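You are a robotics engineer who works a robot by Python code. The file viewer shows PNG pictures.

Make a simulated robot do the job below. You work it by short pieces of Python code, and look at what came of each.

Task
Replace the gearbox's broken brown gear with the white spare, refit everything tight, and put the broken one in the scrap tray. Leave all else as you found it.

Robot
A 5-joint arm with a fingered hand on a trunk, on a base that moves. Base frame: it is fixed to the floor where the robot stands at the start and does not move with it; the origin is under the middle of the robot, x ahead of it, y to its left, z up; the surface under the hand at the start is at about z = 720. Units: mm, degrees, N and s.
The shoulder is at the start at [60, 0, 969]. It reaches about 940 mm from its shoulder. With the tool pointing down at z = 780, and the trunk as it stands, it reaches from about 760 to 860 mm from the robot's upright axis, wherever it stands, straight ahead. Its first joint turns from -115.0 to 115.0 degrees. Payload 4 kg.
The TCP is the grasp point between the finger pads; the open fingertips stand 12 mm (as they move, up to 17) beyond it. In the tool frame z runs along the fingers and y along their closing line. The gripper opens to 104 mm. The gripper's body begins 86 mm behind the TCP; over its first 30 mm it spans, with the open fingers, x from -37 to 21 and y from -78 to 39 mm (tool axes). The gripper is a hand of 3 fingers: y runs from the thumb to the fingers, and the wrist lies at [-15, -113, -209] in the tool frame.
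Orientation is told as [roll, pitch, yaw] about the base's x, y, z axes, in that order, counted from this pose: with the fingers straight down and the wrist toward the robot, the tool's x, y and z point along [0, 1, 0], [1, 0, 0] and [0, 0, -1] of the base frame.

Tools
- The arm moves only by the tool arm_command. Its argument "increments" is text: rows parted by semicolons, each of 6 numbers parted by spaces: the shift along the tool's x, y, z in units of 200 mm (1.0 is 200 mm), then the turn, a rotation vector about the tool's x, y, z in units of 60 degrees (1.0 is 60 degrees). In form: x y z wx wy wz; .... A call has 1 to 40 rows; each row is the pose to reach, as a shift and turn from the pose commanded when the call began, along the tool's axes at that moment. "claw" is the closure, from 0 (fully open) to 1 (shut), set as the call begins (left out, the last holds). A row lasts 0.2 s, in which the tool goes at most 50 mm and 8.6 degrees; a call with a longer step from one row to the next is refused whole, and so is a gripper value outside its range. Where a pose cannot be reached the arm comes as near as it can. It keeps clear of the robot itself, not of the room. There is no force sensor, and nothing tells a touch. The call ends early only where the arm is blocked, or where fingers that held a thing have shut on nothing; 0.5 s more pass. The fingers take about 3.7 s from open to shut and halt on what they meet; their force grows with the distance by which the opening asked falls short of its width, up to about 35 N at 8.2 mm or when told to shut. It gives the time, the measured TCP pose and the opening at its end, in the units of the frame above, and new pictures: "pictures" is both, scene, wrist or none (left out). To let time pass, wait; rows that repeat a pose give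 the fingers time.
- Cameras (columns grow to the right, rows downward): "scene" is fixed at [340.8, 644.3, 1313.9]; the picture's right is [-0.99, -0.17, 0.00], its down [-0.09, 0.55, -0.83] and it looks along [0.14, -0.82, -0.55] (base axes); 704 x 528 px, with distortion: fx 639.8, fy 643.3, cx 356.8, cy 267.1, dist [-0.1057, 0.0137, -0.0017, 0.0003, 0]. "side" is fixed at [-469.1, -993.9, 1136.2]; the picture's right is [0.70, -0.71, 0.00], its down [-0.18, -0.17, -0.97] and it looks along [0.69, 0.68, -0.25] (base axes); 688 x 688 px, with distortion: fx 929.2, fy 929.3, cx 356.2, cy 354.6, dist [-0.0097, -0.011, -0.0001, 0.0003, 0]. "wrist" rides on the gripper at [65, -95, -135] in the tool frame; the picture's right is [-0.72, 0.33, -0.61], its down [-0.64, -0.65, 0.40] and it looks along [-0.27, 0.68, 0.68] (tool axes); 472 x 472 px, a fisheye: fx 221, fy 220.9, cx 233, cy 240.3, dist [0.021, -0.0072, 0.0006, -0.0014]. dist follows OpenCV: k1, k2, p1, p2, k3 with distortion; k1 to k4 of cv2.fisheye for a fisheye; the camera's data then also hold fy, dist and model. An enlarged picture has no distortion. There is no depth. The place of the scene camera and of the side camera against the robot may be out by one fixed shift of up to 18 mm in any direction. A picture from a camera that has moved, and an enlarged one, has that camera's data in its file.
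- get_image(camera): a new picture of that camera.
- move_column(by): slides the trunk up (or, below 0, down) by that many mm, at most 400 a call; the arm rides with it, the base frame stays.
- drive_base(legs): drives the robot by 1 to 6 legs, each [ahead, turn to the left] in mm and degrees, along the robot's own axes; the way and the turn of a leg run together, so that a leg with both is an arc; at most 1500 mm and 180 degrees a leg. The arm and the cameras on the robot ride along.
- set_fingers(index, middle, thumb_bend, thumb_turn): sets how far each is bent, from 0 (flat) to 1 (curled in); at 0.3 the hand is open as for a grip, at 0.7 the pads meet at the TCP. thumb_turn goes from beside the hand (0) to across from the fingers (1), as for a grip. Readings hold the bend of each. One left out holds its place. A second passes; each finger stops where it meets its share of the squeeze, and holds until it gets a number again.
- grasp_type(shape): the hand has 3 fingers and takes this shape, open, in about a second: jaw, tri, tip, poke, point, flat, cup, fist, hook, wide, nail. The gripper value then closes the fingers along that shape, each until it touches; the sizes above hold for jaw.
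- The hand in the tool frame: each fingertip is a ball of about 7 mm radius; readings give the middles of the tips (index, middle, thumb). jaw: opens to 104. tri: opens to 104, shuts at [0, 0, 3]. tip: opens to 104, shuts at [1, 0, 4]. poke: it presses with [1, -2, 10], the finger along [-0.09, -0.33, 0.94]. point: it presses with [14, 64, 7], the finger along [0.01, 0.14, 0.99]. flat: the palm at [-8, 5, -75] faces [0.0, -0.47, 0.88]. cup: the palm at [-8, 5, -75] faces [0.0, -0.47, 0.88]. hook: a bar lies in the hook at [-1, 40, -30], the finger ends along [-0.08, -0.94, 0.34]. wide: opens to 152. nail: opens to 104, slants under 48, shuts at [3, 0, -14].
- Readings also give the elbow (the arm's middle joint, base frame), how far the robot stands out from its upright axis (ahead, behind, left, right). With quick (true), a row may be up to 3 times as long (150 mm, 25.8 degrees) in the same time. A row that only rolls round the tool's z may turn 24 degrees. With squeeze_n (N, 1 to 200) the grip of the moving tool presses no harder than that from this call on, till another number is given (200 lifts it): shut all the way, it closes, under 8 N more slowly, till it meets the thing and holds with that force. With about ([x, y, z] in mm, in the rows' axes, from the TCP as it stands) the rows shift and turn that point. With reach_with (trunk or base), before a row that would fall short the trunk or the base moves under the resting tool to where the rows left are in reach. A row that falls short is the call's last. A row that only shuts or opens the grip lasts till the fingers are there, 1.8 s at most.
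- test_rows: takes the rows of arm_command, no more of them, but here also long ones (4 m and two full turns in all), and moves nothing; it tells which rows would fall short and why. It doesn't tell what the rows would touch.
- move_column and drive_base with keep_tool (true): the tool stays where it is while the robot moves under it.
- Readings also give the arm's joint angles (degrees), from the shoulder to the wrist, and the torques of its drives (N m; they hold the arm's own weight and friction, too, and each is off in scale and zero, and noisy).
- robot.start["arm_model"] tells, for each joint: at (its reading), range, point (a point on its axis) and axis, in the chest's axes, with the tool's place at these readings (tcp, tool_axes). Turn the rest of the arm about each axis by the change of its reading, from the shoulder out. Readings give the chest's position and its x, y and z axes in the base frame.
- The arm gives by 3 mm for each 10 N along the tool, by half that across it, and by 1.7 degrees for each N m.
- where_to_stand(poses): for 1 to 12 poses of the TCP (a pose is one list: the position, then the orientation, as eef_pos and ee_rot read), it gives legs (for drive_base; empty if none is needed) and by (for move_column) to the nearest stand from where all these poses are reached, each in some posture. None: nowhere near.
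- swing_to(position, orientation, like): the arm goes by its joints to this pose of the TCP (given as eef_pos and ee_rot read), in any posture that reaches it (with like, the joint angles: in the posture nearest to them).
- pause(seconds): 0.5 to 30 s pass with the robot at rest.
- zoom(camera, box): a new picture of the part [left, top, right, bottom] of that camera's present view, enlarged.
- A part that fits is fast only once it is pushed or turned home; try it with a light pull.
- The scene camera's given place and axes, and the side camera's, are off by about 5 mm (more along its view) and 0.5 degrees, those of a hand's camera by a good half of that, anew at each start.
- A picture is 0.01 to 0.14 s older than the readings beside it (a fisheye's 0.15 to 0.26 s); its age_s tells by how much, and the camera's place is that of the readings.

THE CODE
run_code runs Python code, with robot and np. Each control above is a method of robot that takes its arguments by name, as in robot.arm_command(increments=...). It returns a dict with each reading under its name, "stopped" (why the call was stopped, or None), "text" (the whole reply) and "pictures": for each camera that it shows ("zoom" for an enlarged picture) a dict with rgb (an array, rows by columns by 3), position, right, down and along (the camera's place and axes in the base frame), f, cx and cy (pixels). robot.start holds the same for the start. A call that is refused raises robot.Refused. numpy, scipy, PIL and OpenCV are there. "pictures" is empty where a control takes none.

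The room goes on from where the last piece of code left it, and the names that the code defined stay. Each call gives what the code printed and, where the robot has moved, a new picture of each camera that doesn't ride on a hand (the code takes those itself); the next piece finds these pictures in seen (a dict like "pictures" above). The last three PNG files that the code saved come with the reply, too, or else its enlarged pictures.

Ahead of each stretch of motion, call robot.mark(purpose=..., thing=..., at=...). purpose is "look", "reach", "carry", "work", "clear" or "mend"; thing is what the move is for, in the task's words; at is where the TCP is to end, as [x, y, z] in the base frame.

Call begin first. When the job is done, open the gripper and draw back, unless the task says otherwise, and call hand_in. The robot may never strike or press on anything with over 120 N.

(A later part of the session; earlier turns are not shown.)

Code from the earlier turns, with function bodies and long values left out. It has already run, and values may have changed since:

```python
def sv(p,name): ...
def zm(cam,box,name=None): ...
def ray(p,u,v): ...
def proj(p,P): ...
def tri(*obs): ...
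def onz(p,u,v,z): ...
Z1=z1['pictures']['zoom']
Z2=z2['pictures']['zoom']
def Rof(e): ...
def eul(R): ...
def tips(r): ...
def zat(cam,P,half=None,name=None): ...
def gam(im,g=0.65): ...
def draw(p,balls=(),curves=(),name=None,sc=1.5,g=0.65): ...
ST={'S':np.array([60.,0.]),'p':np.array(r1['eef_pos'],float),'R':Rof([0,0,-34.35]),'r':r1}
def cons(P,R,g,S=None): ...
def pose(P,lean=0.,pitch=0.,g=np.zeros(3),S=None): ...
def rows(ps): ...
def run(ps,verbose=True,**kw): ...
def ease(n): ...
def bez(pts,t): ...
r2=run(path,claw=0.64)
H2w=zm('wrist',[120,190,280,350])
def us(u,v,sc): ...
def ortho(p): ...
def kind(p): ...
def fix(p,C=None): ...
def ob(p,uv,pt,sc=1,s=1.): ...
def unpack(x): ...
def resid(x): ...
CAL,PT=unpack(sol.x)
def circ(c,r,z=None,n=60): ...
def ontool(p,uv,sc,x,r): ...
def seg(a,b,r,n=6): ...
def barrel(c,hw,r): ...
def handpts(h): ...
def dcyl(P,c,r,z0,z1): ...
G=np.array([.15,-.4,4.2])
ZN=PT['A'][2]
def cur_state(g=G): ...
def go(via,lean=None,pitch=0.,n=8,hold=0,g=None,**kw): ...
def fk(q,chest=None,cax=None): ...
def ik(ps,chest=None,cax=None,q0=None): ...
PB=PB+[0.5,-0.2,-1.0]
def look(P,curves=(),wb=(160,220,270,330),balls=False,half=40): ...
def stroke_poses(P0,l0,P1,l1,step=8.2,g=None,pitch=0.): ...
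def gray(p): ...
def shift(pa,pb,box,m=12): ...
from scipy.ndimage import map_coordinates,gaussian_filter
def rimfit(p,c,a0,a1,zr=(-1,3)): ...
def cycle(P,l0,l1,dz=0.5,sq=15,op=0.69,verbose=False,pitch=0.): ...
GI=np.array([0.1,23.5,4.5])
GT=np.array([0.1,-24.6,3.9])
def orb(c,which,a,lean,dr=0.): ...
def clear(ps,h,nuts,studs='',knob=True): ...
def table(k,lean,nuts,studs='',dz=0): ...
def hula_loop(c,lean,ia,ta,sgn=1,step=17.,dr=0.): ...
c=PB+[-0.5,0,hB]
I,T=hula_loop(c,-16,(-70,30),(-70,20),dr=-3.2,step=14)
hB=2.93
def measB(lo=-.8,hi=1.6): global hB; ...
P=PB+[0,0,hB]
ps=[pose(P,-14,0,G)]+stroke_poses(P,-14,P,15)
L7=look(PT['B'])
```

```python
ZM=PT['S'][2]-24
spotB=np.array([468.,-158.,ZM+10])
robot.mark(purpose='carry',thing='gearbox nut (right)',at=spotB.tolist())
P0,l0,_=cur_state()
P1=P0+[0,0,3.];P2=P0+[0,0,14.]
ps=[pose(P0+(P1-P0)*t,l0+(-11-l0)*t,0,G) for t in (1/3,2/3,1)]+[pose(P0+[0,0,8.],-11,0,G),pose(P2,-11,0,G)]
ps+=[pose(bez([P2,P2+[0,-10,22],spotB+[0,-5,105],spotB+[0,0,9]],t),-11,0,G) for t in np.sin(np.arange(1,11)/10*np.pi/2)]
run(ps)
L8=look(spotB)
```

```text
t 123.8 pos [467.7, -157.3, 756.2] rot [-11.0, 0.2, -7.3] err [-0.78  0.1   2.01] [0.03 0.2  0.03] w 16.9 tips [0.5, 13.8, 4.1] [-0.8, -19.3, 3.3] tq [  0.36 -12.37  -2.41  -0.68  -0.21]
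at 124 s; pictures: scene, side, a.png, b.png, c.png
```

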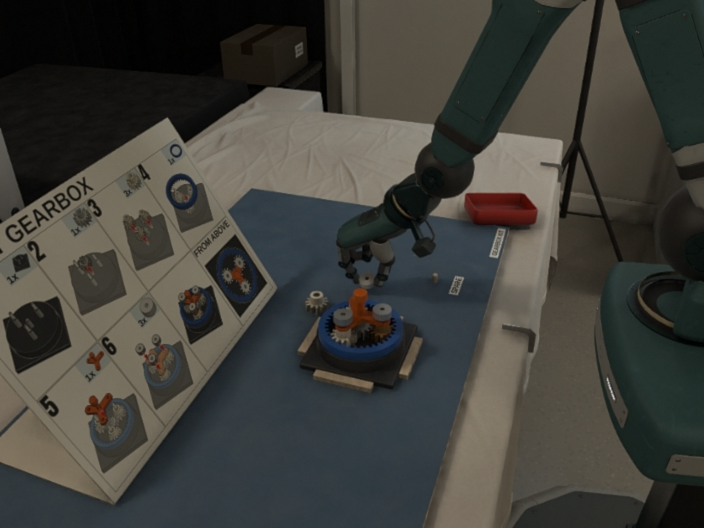

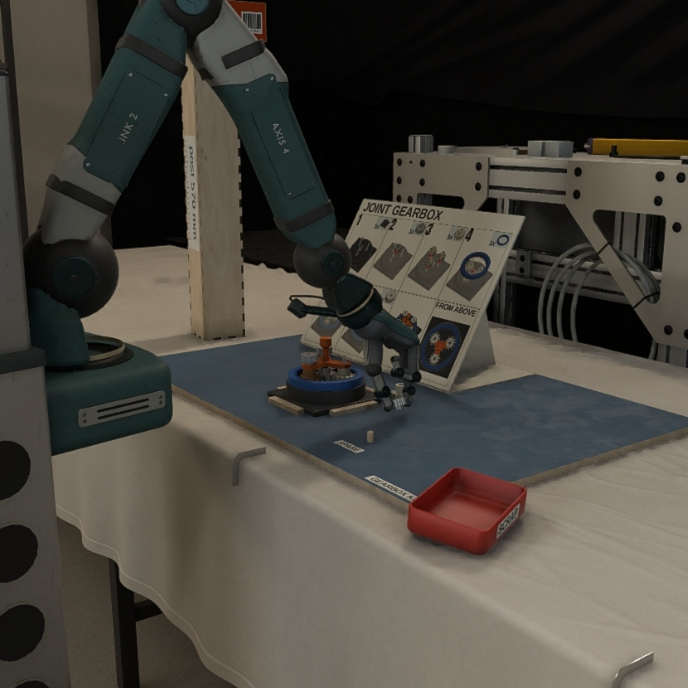

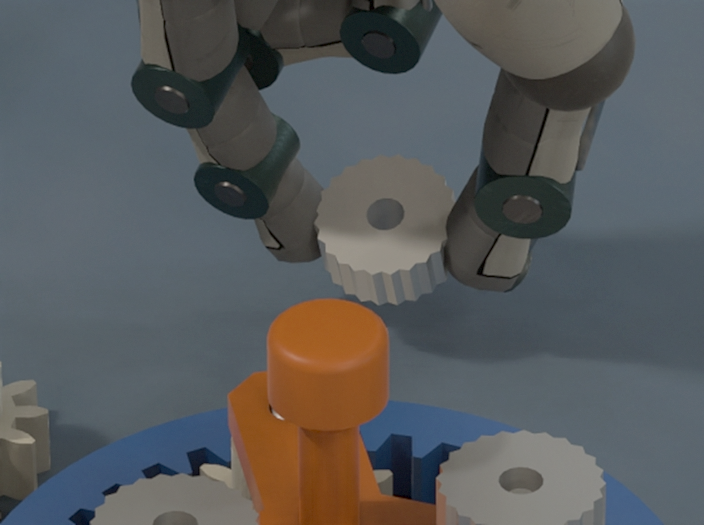

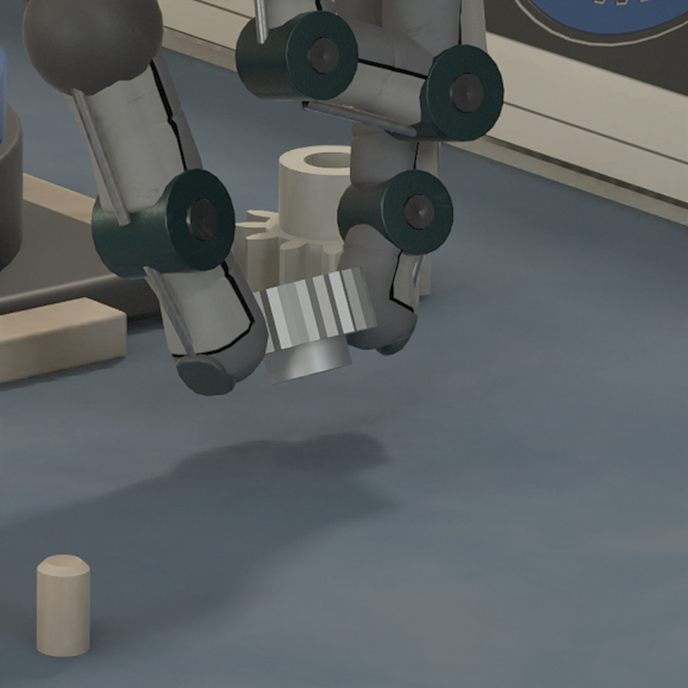

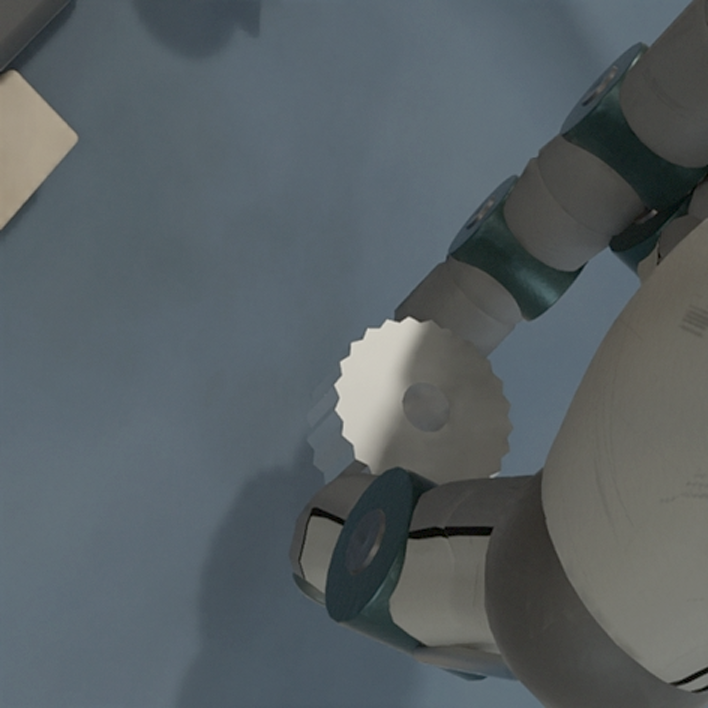

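```python
s,d,wz=L8
top,res=tri((s,385.5,214),(wz,*us(426,407,1.5)));print(top,res,proj(d,top))
n=np.cross(ray(d,254,294)[1],ray(d,360,266)[1]);n/=np.linalg.norm(n)*np.sign(n[2]);print(n,np.degrees(np.arccos(n[2])))
nt=ST['R'].T@n;print('in tool',nt,'lean',np.degrees(np.arctan2(nt[0],-nt[2])),'pitch',np.degrees(np.arcsin(nt[1])))
def circ3(c,n,r,N=60):
    n=np.array(n,float);a=np.cross(n,[0,1,0.]);a/=np.linalg.norm(a);b=np.cross(n,a);t=np.linspace(0,2*np.pi,N+1)
    return c+r*(np.cos(t)[:,None]*a+np.sin(t)[:,None]*b)
def nutcur(top,n): return [circ3(top,n,12.3),circ3(top,n,3.2),circ3(top-10*n,n,12.3),circ3(top-15*n,n,6.9)]
for p,nm,sc in zip(L8,'abc',(1.3,1.3,1.8)): draw(p,[],nutcur(top,n),nm+'.png',sc)
print('mid in cmd tool',ST['R'].T@(top-5*n-ST['p']))
print('peg base',tri((fix(Z1),632,62),(fix(Z2),474,564)))
```

```text
[ 467.09 -157.24  757.  ] [array([-0.59,  0.43, -0.75]), array([ 0.59, -0.43,  0.75])] [[297.99 287.63]]
[0.03 0.39 0.92] 22.743906647832464
in tool [ 0.2  -0.02 -0.98] lean 11.714243502449893 pitch -1.1932384018877478
mid in cmd tool [-1.57 -1.29  2.14]
peg base (array([ 364.48, -201.73,  731.03]), [array([-0.15,  0.09, -0.13]), array([ 0.15, -0.09,  0.13])])
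at 124 s; pictures: a.png, b.png, c.png
```

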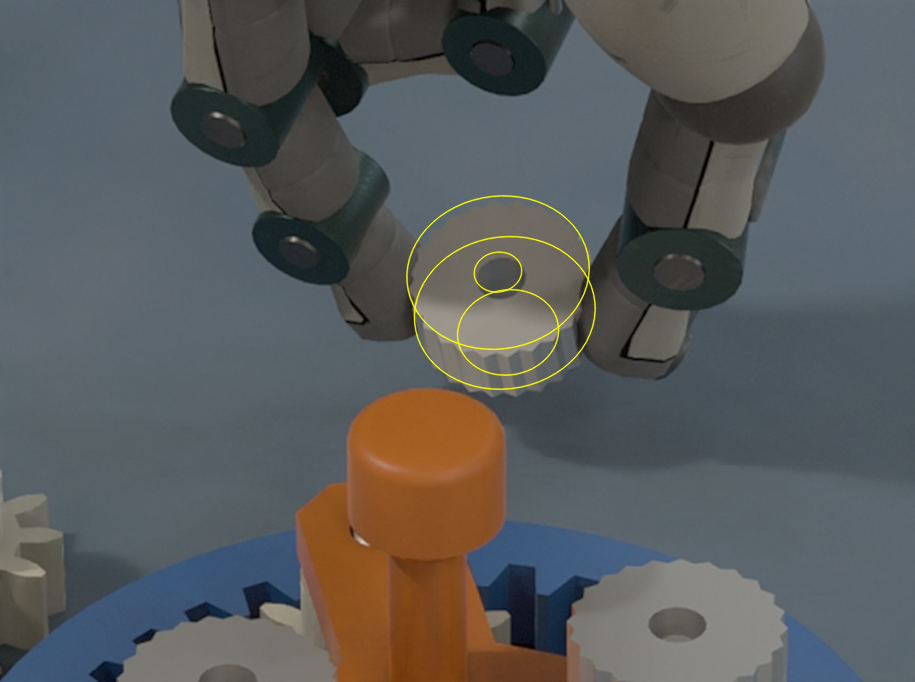

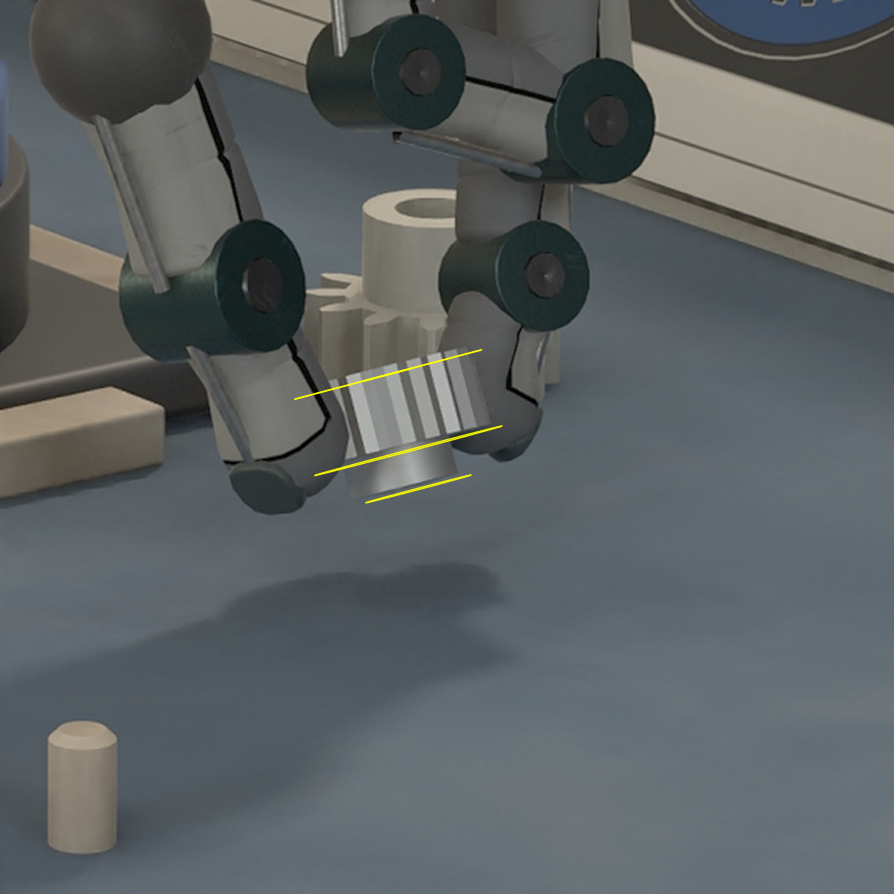

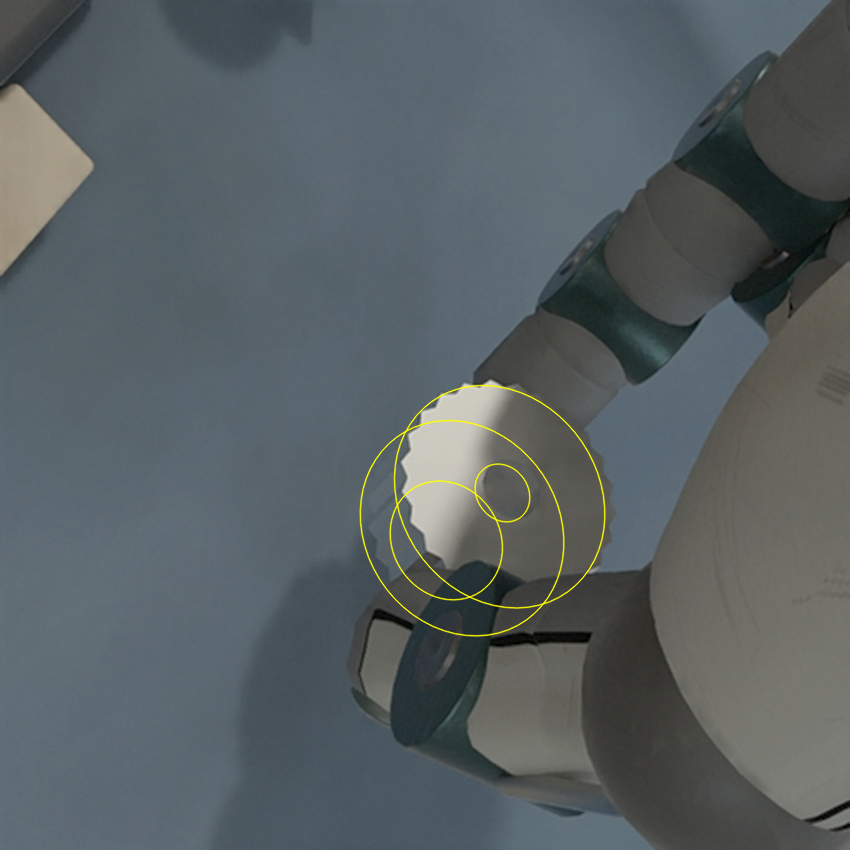

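```python
P0,l0,_=cur_state();P1=spotB+[0,0,-1.3]
ps=[pose(P0+(P1-P0)*a,l0+(12-l0)*b,0,G) for a,b in zip((.1,.25,.45,.65,.85,1),(.2,.41,.62,.83,1,1))]
run(ps)
robot.mark(purpose='clear',thing='gearbox nut (right)',at=(spotB+[0,0,100]).tolist())
run([ps[-1]],claw=.69)
L9=look(spotB)
for xb in (-40,):
  for k,ys in (('C',(0,40,80)),('A',(0,40,80)),('B',(0,40,80))):
    for y in ys:
        S=np.array([xb,y]);P=PT[k]-[0,0,4.];ll=np.arange(-20,21,5) if k=='C' else (np.arange(-55,-10,5) if k=='A' else np.arange(-45,21,5))
        pp=[pose(P,l,0,G,S) for l in ll]
        print(k,y,ll[0],'yaw',np.array([eul(p[1])[2] for p in pp]).round().astype(int),'clr',np.array([min(clear(p,h,{'C':'A','A':'','B':'AC'}[k],'BC' if k=='A' else '') for h in (17.5,23)) for p in pp]).round().astype(int))
```

```text
t 125.4 pos [467.3, -158.3, 745.5] rot [12.0, -0.2, -40.0] err [-0.35  0.74  1.69] [-0.13 -0.15  0.15] w 17.3 tips [0.5, 15.7, 4.0] [-0.2, -17.9, 2.9] tq [  0.45 -12.05  -2.14  -0.74  -0.19]  
t 126.5 pos [467.3, -158.4, 745.5] rot [12.0, -0.2, -40.0] err [-0.35  0.64  1.69] [-0.13 -0.15  0.15] w 31.6 tips [0.5, 23.8, 4.2] [0.4, -23.5, 3.2] tq [  0.26 -12.67  -2.42  -0.59  -0.22]  
C 0 -20 yaw [ 25  19  12   5  -2  -9 -16 -22 -28] clr [-2 -1  1  2  3  5  1 -1 -4]
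C 40 -20 yaw [ 21  15   8   1  -6 -13 -20 -27 -33] clr [ 0  1  3  4  5  4  1 -1 -5]
C 80 -20 yaw [ 16  10   4  -3 -11 -18 -25 -31 -37] clr [ 2  3  5  6  7  3  0 -2 -5]
A 0 -55 yaw [49 46 44 41 37 33 28 23 17] clr [12 12 11 10  9  8  6  3  0]
A 40 -55 yaw [44 42 39 36 32 28 23 18 12] clr [11 10 10  9  8  6  5  1 -1]
A 80 -55 yaw [39 37 34 31 28 23 19 13  7] clr [10  9  8  7  6  4  2 -1 -3]
B 0 -45 yaw [ 40  37  34  29  25  19  13   7   0  -8 -15 -22 -28 -34] clr [-1  1  4  7 10 13 12 10  8  7  6  5  4  3]
B 40 -45 yaw [ 36  33  29  25  20  15   9   2  -5 -12 -19 -26 -33 -38] clr [-1  1  4  8 10 12 10  8  6  5  4  3  2  1]
B 80 -45 yaw [ 31  28  25  21  16  11   4  -2  -9 -16 -24 -30 -37 -43] clr [-1  2  5  8 10 10  8  6  5  4  2  1  0 -1]
at 127 s; pictures: scene, side, a.png, b.png, c.png
```

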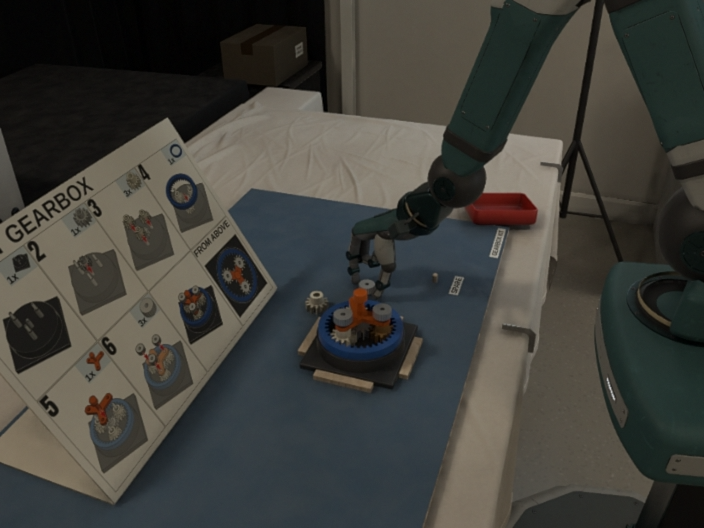

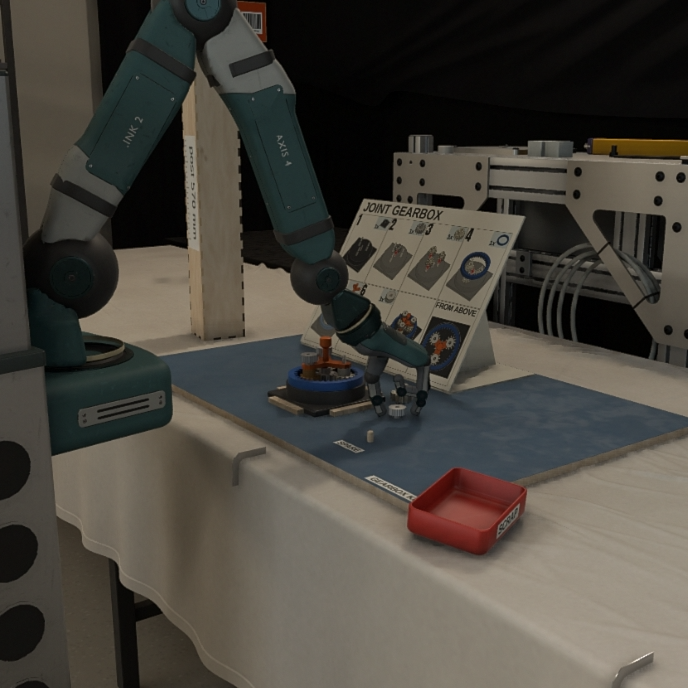

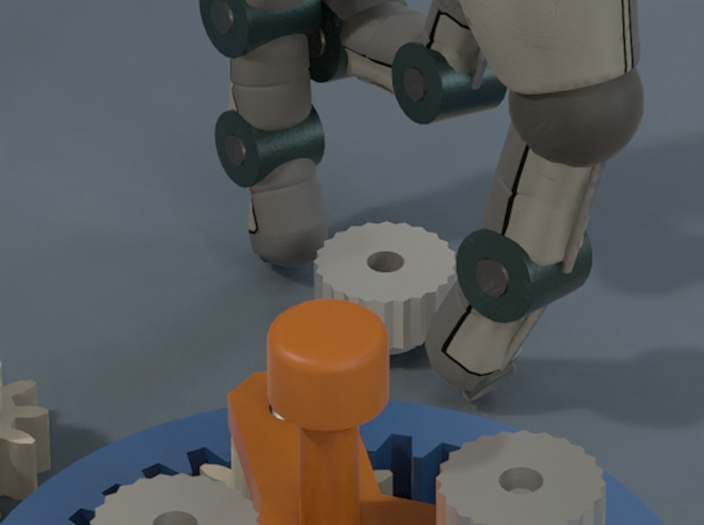

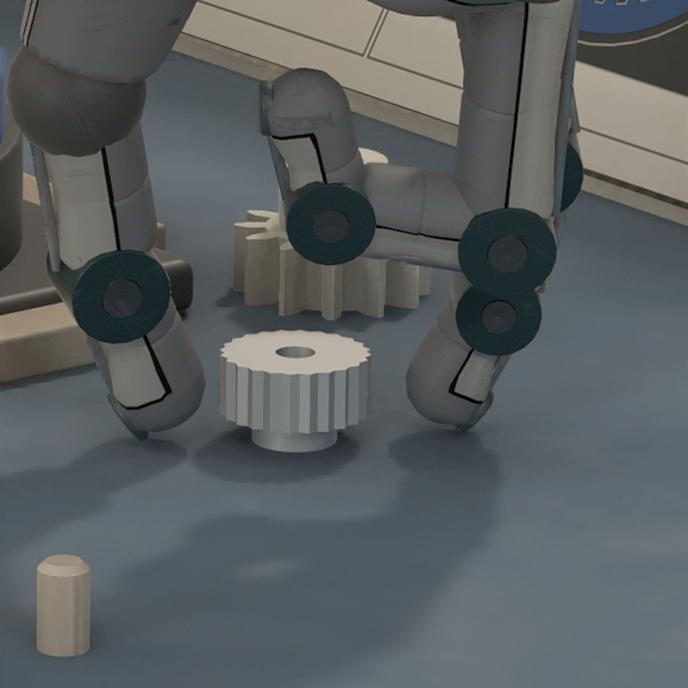

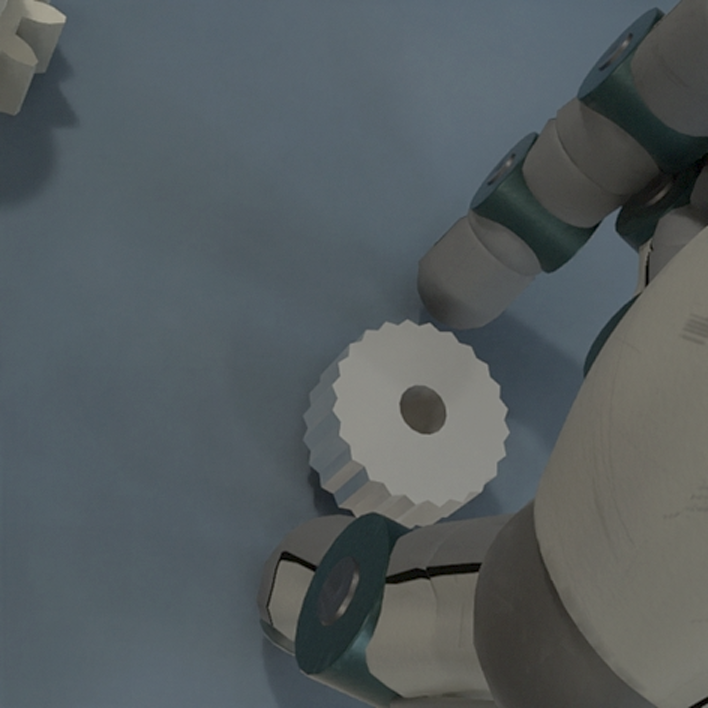

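```python
nutB_top=tri((L9[0],385.5,261),(L9[1],295,352));print(nutB_top)
Pc=PT['C']+[0,0,45]
robot.mark(purpose='reach',thing='gearbox nut (far left)',at=(PT['C']-[0,0,1]).tolist())
P0,l0,_=cur_state()
ps=[pose(bez([P0,P0+[0,0,90],P0+[0,0,140],Pc+[0,-30,15],Pc],t),l0+(5-l0)*t,0,G) for t in ease(12)]
print([round(clear(p,24,'AC','B')) for p in ps])
run(ps)
rb=robot.drive_base(legs=[[-110,0]],keep_tool=True);print(rb['text'])
```

```text
(array([ 466.57, -157.18,  745.97]), [array([-0.01,  0.  , -0.01]), array([ 0.01, -0.  ,  0.01])])
[75, 75, 74, 75, 71, 64, 48, 31, 24, 22, 22, 23]
t 129.4 pos [473.4, -1.1, 856.9] rot [5.1, -0.2, -9.5] err [ 0.99 -0.16  0.84] [ 0.07 -0.21  0.02] w 31.4 tips [0.5, 23.8, 4.2] [0.4, -23.5, 3.2] tq [-0.32 -8.14 -4.35 -0.53 -0.14]  
clock: 132.2
eef_pos: [473.0, -3.1, 856.9]
ee_rot: [5.3, 0.3, -9.5]
grip_width: 31.4
shape: tip
bend: [0.56, 0.93, 0.57, 1.0]
fingertips: [[0.5, 23.8, 4.2], [-8.1, -2.8, -48.5], [0.4, -23.5, 3.2]]
joint angles: [2.3, 15.8, 0.0, 118.8, 0.0, 8.3, 8.8]
joint torques: [0.44, -13.62, 0.0, -4.54, -0.12, -0.69, -0.2]
elbow: [73.8, -4.3, 1283.6]
trunk travel left (down, up): [-482.0, 508.0]
robot x, y, heading: [-109.8, -1.5, -0.2]
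stands out: [632.0, 286.0, 326.0, 326.0]
chest position: [-112.5, 0.6, 968.0]
chest axes: [[1.0, -0.003, -0.0002], [0.003, 1.0, -0.0001], [0.0002, 0.0001, 1.0]]
at 132 s; pictures: scene, side
```

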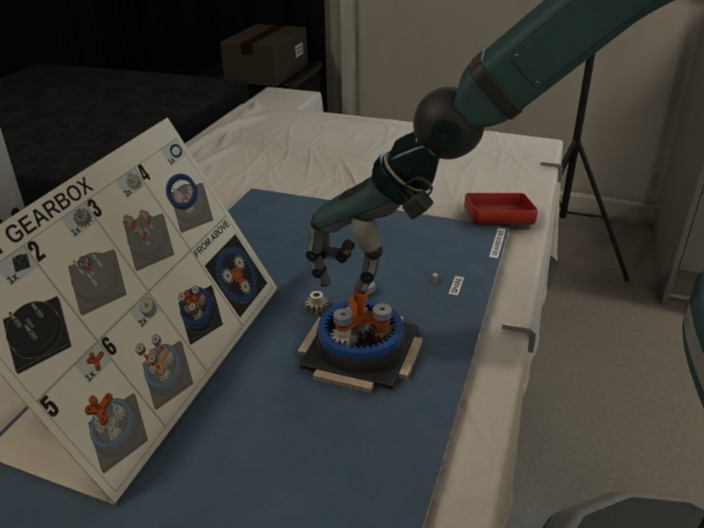

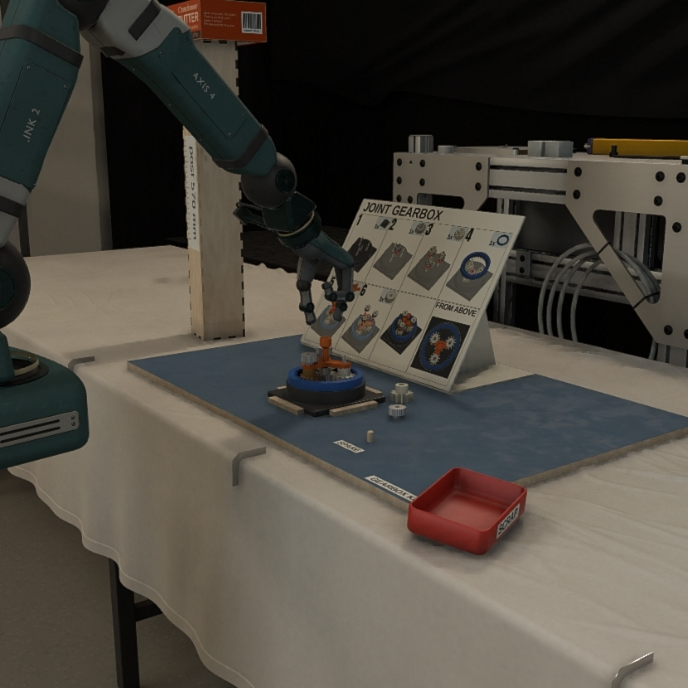

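```python
ST['r']=rb;ST['S']=np.array([-52.,0.])
def fitc(p,curves,rng=10,verbose=False):
    """image shift that best lays the 3D curves on edges"""
    im=np.sqrt(np.asarray(p['rgb']).astype(float))
    gx=gaussian_filter(im,(1,1,0),order=(0,1,0));gy=gaussian_filter(im,(1,1,0),order=(1,0,0))
    U=[];N=[]
    for C in curves:
        uv=proj(p,C);t=np.gradient(uv,axis=0);t/=np.linalg.norm(t,axis=1)[:,None]+1e-9;U.append(uv);N.append(np.c_[t[:,1],-t[:,0]])
    U=np.vstack(U);N=np.vstack(N)
    def sc(D):
        X=U[None]+D[:,None];tot=0
        for k in range(3):
            g=map_coordinates(gx[...,k],[X[...,1],X[...,0]],order=1)*N[:,0]+map_coordinates(gy[...,k],[X[...,1],X[...,0]],order=1)*N[:,1];tot=tot+g*g
        return (tot**.25).mean(1)
    g=np.arange(-rng,rng+.1,1);D=np.array(np.meshgrid(g,g)).reshape(2,-1).T;b=D[sc(D).argmax()]
    g=np.arange(-1,1.01,.1);D=b+np.array(np.meshgrid(g,g)).reshape(2,-1).T;s=sc(D)
    return D[s.argmax()],s.max()
s=fix(zat('scene',PT['C']+[0,0,22],45));d=fix(zat('side',PT['C']+[0,-10,22],45));wz=fix(zm('wrist',[140,200,280,340]))
print([ (k,fitc(wz,[circ(PT[k],3.2),circ(PT[k],12.2)],15)) for k in 'AC'],fitc(s,[circ(PT['C'],3.2)]))
b=[(ST['p']+ST['R']@GI,7.2),(ST['p']+ST['R']@GT,8)]
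cur=[circ(PT[k],3.2) for k in 'AC']+[circ(PT['B'],2,803)]
draw(s,b,cur,'a.png',1.3);draw(d,b,cur,'b.png',1.3);draw(wz,[],cur,'c.png',1.8);
print(ST['R'].T@(wz['position']-ST['p']),Rof(r2['ee_rot']).T@(fix(H2w)['position']-r2['eef_pos']))
print(rimfit(s,PT['C'],-140,-60,(-1,1)),rimfit(s,PT['C'],60,140,(-1,1)),rimfit(s,PT['A'],-140,-60,(-1,1)),rimfit(s,PT['A'],60,140,(-1,1)))
```

```text
[('A', (array([ 1.9, -5.5]), np.float64(0.16504233291989784))), ('C', (array([ 2.6, -3.2]), np.float64(1.3506662851182223)))] (array([-0.8,  0.7]), np.float64(1.1467601945375518))
[  61.48  -89.94 -134.06] [  64.59  -90.26 -132.48]
(np.float64(-0.13), np.float64(6.7), np.float64(0.26), np.float64(0.06)) (np.float64(-0.11), np.float64(13.1), np.float64(0.26), np.float64(0.04)) (np.float64(-0.16), np.float64(5.8), np.float64(0.24), np.float64(0.08)) (np.float64(-0.08), np.float64(13.9), np.float64(0.26), np.float64(0.03))
at 132 s; pictures: a.png, b.png, c.png
```

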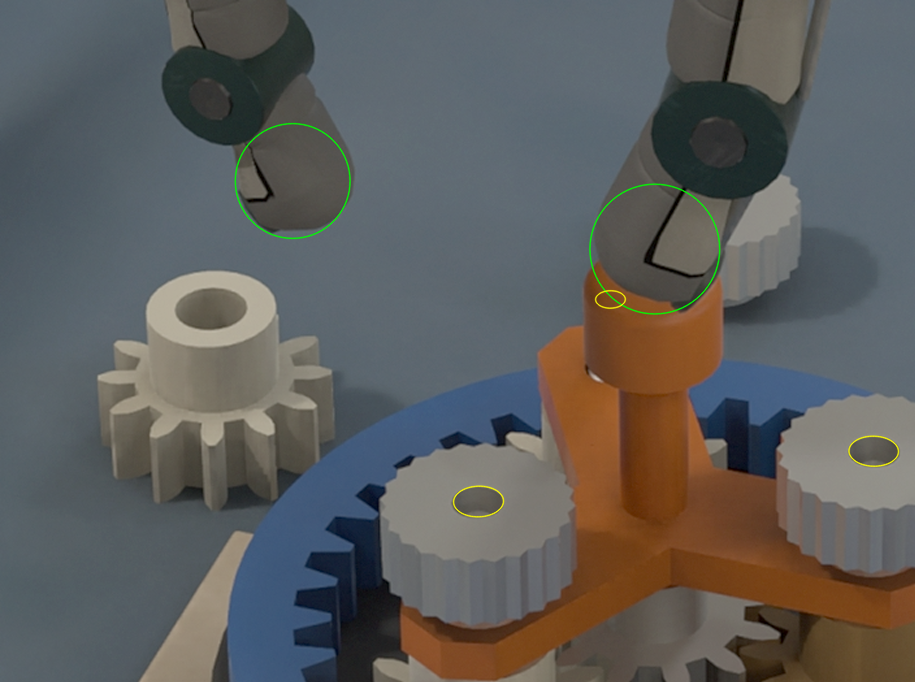

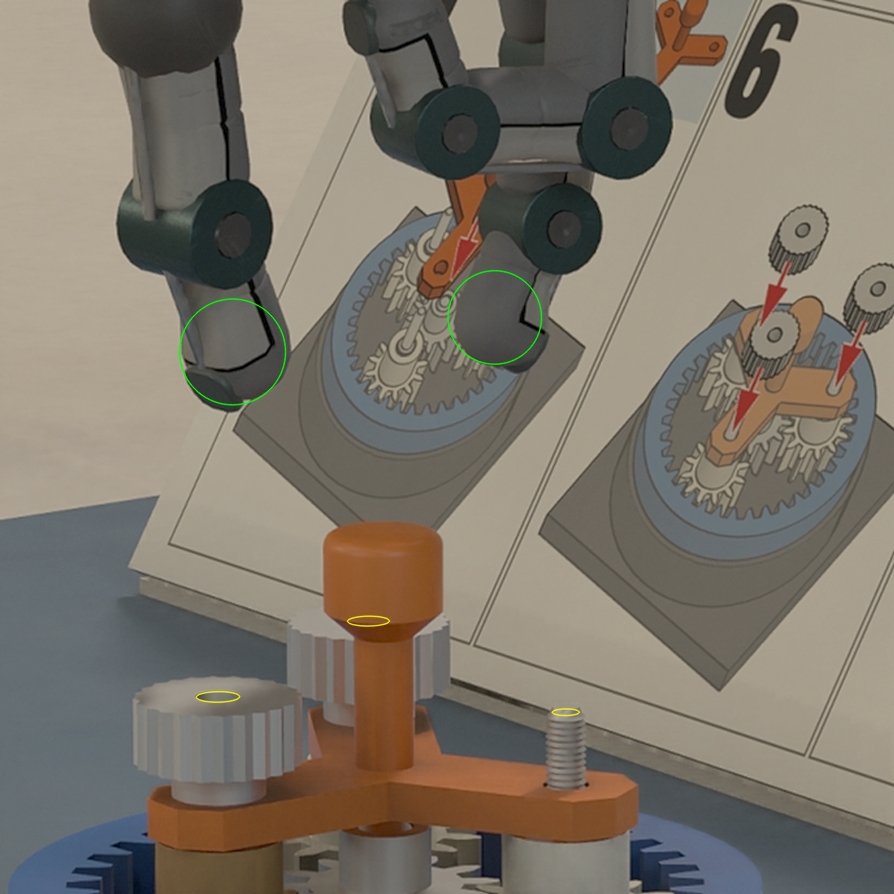

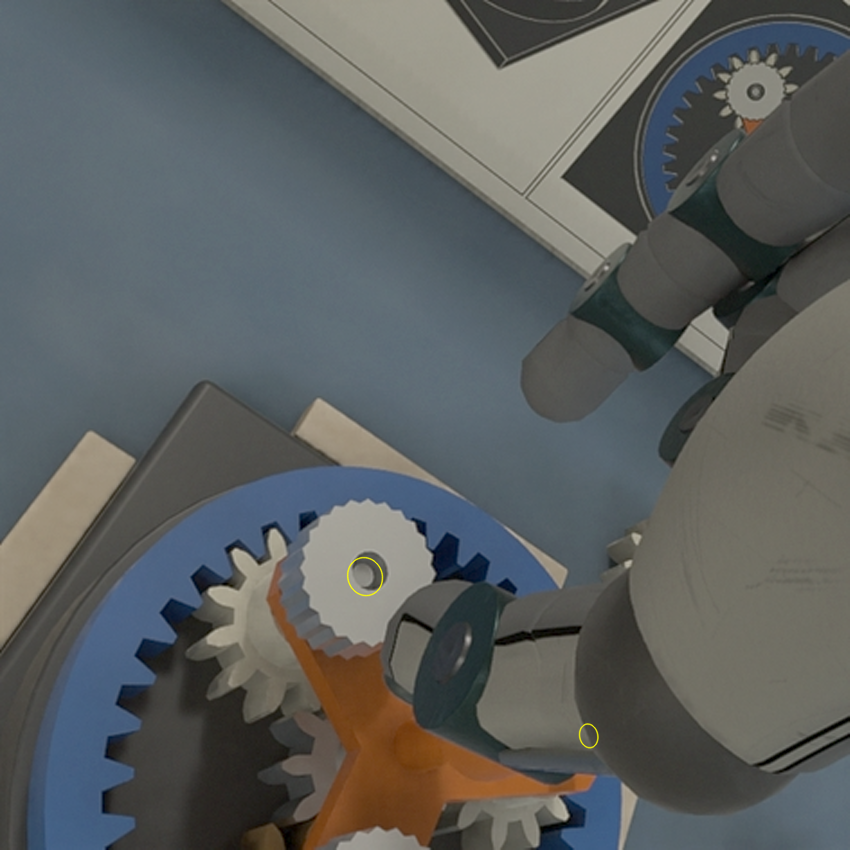

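```python
ST['p']=ST['p']+[-.2,-1.3,.3]
PC=PT['C']-[0,0,5.0]
robot.mark(purpose='reach',thing='gearbox nut (far left)',at=pose(PC,5,0,G)[0].tolist())
go([PC+[0,1.5,20],PC],lean=5,n=6,hold=0)
def cmdballs(): return [(ST['p']+ST['R']@GI,7.2),(ST['p']+ST['R']@GT,8)]
def look(P,curves=(),wb=(160,220,270,330),balls=False,half=40):
    b=cmdballs() if balls else []
    s=fix(zat('scene',P,half));d=fix(zat('side',P,half));w=fix(zm('wrist',list(wb)))
    draw(s,b,curves,'a.png',1);draw(d,b,curves,'b.png',1);draw(w,[],[],'c.png',1.5)
    return s,d,w
L10=look(PT['C'],balls=True)
```

```text
t 133.8 pos [472.1, -0.2, 805.3] rot [5.1, 0.2, -9.0] err [-0.31  0.73 -0.76] [ 0.13  0.18 -0.1 ] w 31.4 tips [0.5, 23.8, 4.2] [0.4, -23.5, 3.2] tq [ -0.26 -14.41  -3.96  -0.56  -0.09]
at 134 s; pictures: scene, side, a.png, b.png, c.png
```

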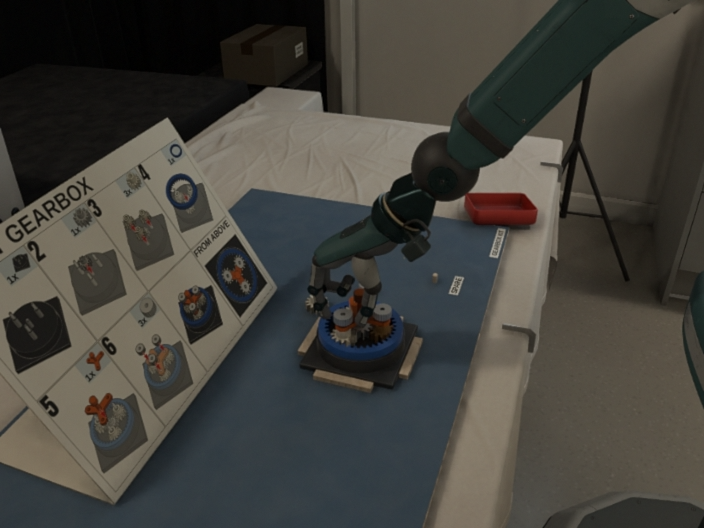

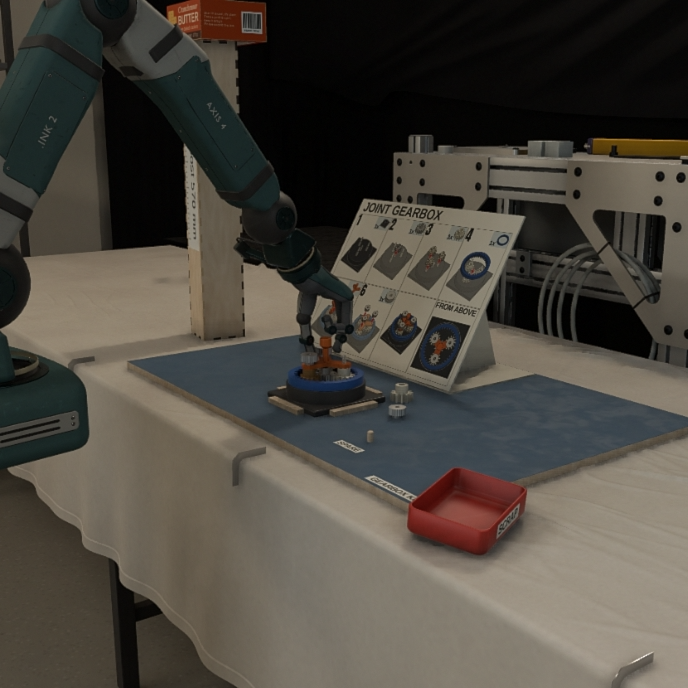

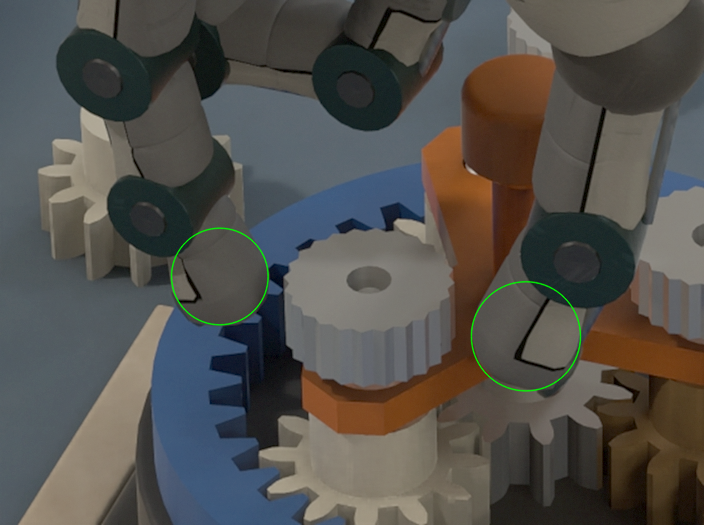

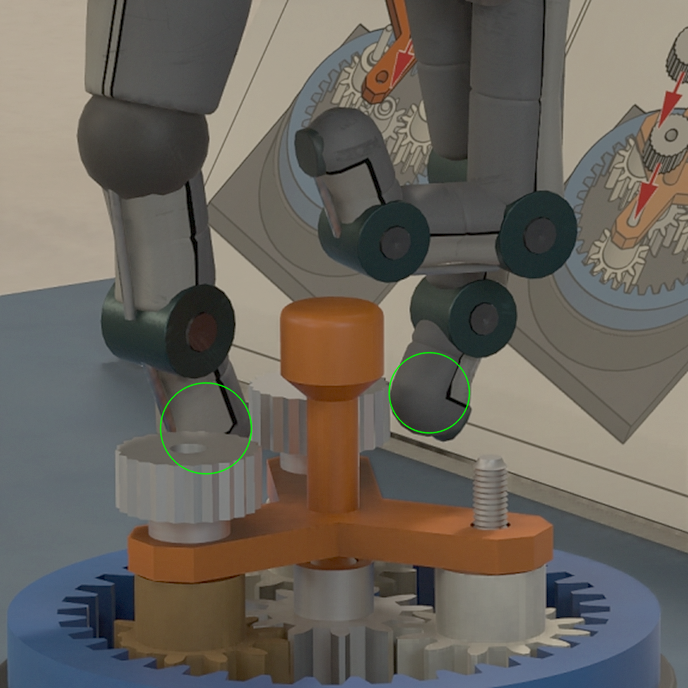

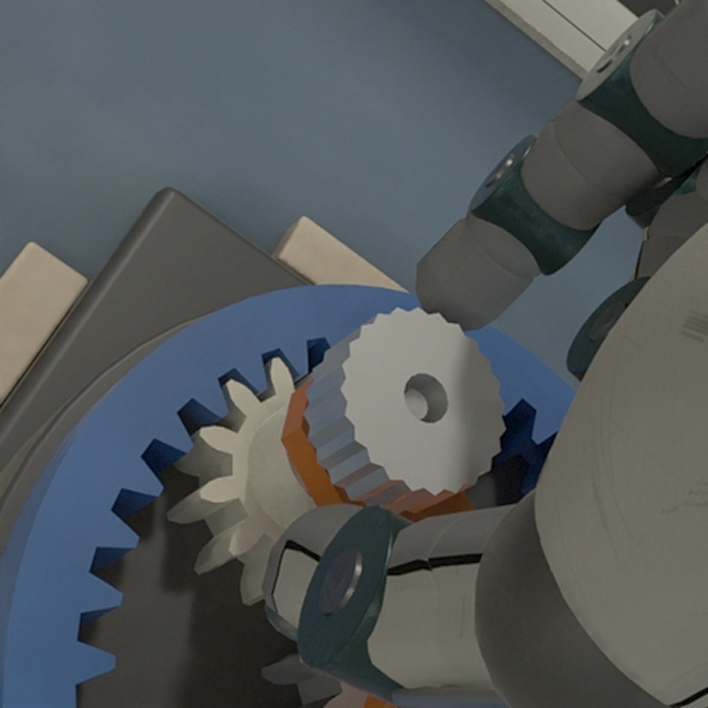

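```python
HH={'A':0.,'B':0.,'C':0.};BASE={'A':(-.16,-.08),'C':(-.13,-.11),'B':(-.07,-.07)}
def meas(k,lo=-.8,hi=1.2,arcs=None):
    s=fix(zat('scene',PT[k],40));h=HH[k]
    arcs=arcs or {'A':((-130,-50),(55,125)),'C':((-130,-50),(55,125)),'B':((-110,-50),(35,75))}[k]
    f=[np.array(rimfit(s,PT[k],*a,(h+lo-.1,h+hi-.1))) for a in arcs]
    o,sc=fitc(s,[circ(PT[k],3.2,ZN+h)],12);ppm=(proj(s,PT[k])[0]-proj(s,PT[k]+[0,0,1])[0])[1]
    est=[(x[0]-b,x[3]) for x,b in zip(f,BASE[k]) if x[3]<.1 and .15<x[2]<.35]
    hh=h-(o[1]-.7)/ppm
    hn=np.average([e for e,_ in est],weights=[1/(w+.01)**2 for _,w in est]) if est else hh
    print(k,f[0],f[1],'hole dx %.1f h %.2f (%.2f)'%(o[0],hh,sc),'=> h %.2f dh %.2f'%(hn,hn-h));HH[k]=hn;return hn-h
meas('C')
robot.mark(purpose='work',thing='gearbox nut (far left)',at=ST['p'].tolist())
run([(ST['p'],ST['R'])]+stroke_poses(PC,5,PC,-9,step=6),claw=1,squeeze_n=15)
meas('C');L10=look(PT['C'])
```

```text
C [-0.06  6.7   0.24  0.06] [-0.05 13.2   0.25  0.03] hole dx -1.0 h 0.04 (1.11) => h 0.06 dh 0.06
t 136.2 pos [472.2, 0.4, 807.3] rot [-9.0, 0.0, 11.0] err [-0.19  0.18  1.24] [ 0.    0.   -0.13] w 19.1 tips [0.3, 17.0, 3.6] [0.9, -16.9, 2.3] tq [ -0.83 -13.17  -2.55   0.04  -0.13]  
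C [-0.03  1.7   0.25  0.05] [-0.04  8.    0.25  0.04] hole dx -0.8 h 0.04 (1.10) => h 0.08 dh 0.02
at 136 s; pictures: scene, side, a.png, b.png, c.png
```

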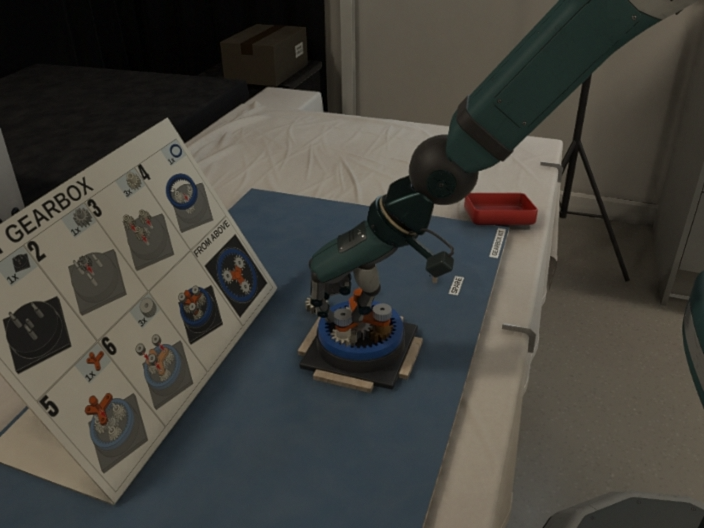

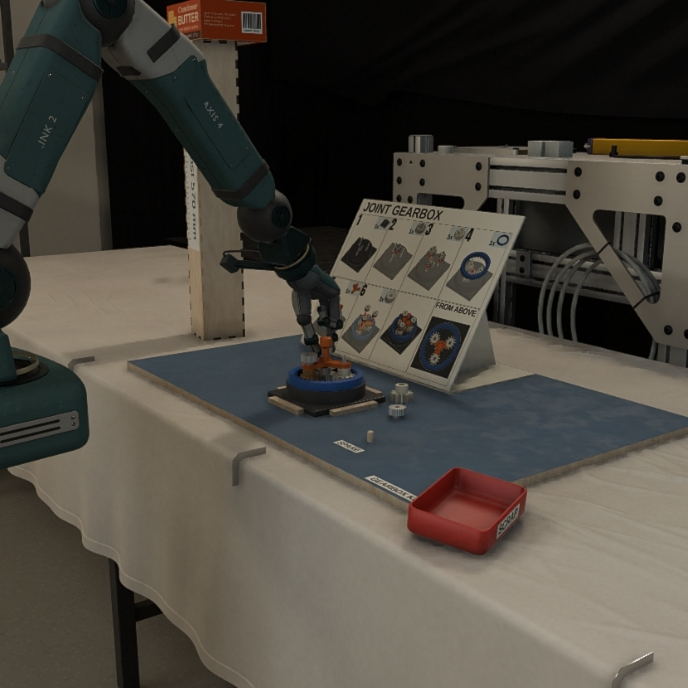

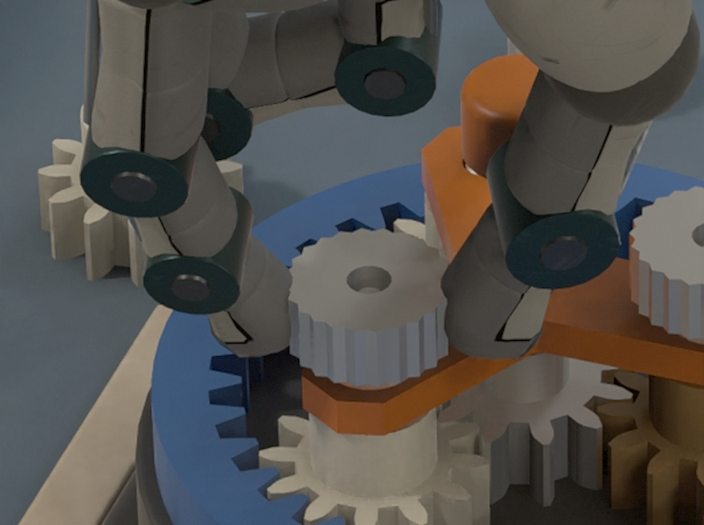

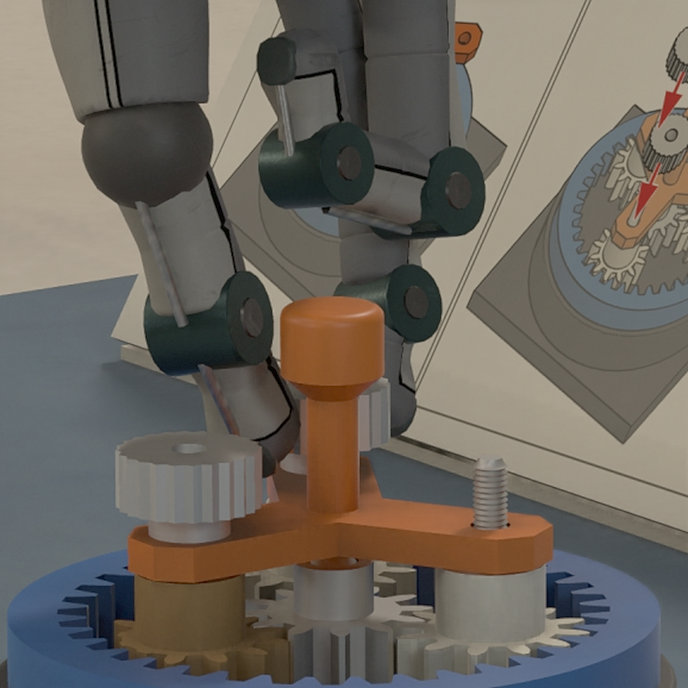

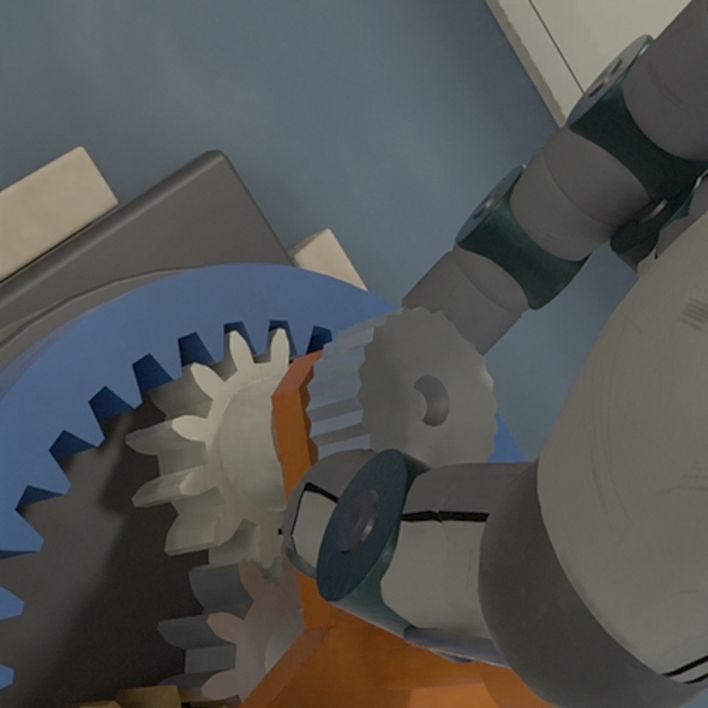

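```python
BASE['C']=(-.06,-.05);HH['C']=0.03
cycle(PC,5,-9,dz=0);meas('C')
def hula_loop(c,lean,ia,ta,sgn=1,step=17.,dr=-2.):
    y=eul(pose(c,lean,0,G)[1])[2]
    def arc(w,r0,r1):
        A=(lambda r:y+r) if w=='i' else (lambda r:y+180-r)
        n=int(np.ceil(abs(r1-r0)/step));e=6*np.sign(r1-r0);out=lambda r:3.5+2.5*min(1,abs(r)/70)**2
        return [orb(c,w,A(r0-e),lean,out(r0))]+[orb(c,w,A(a),lean,dr) for a in np.linspace(r0,r1,n+1)]+[orb(c,w,A(r1+e),lean,out(r1))]
    I=[ia[0],ia[1]];T=[ta[1],ta[0]]
    if sgn<0: I=I[::-1];T=T[::-1]
    return arc('i',*I),arc('t',*T)
c=PC+[0,0,.7]
I,T=hula_loop(c,1,(0,85),(8,85))
print([round(clear(p,24,'A','B')) for p in I+T])
run([(ST['p'],ST['R']),pose(c,-4,0,G)]+I,claw=.69);meas('C')
run(T);meas('C');L10=look(PT['C'],balls=True)
```

```text
t 140.0 pos [473.9, -0.4, 805.2] rot [-8.8, 0.2, 11.0] err [ 1.51 -0.62 -0.86] [ 0.16  0.23 -0.13] w 16.9 tips [1.1, 15.6, 3.8] [0.2, -16.8, 3.4] tq [ -0.6  -13.04  -2.52   0.25  -0.2 ]  
C [0.01 9.7  0.23 0.04] [0.04 1.3  0.25 0.05] hole dx -0.7 h 0.14 (1.08) => h 0.08 dh 0.05
[6, 4, 5, 6, 7, 9, 10, 17, 26, 19, 18, 16, 13, 10, 5, 5]
Traceback (most recent call last):
  File "code35", line 15, in <module>
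    run([(ST['p'],ST['R']),pose(c,-4,0,G)]+I,claw=.69);meas('C')
    ~~~^^^^^^^^^^^^^^^^^^^^^^^^^^^^^^^^^^^^^^^^^^^^^^^
  File "code8", line 23, in run
    r=robot.arm_command(increments=rows(ps),**kw)
Refused: row 3 steps farther than a row can; nothing moved
at 140 s; pictures: scene, side, 172_zoom.png
```

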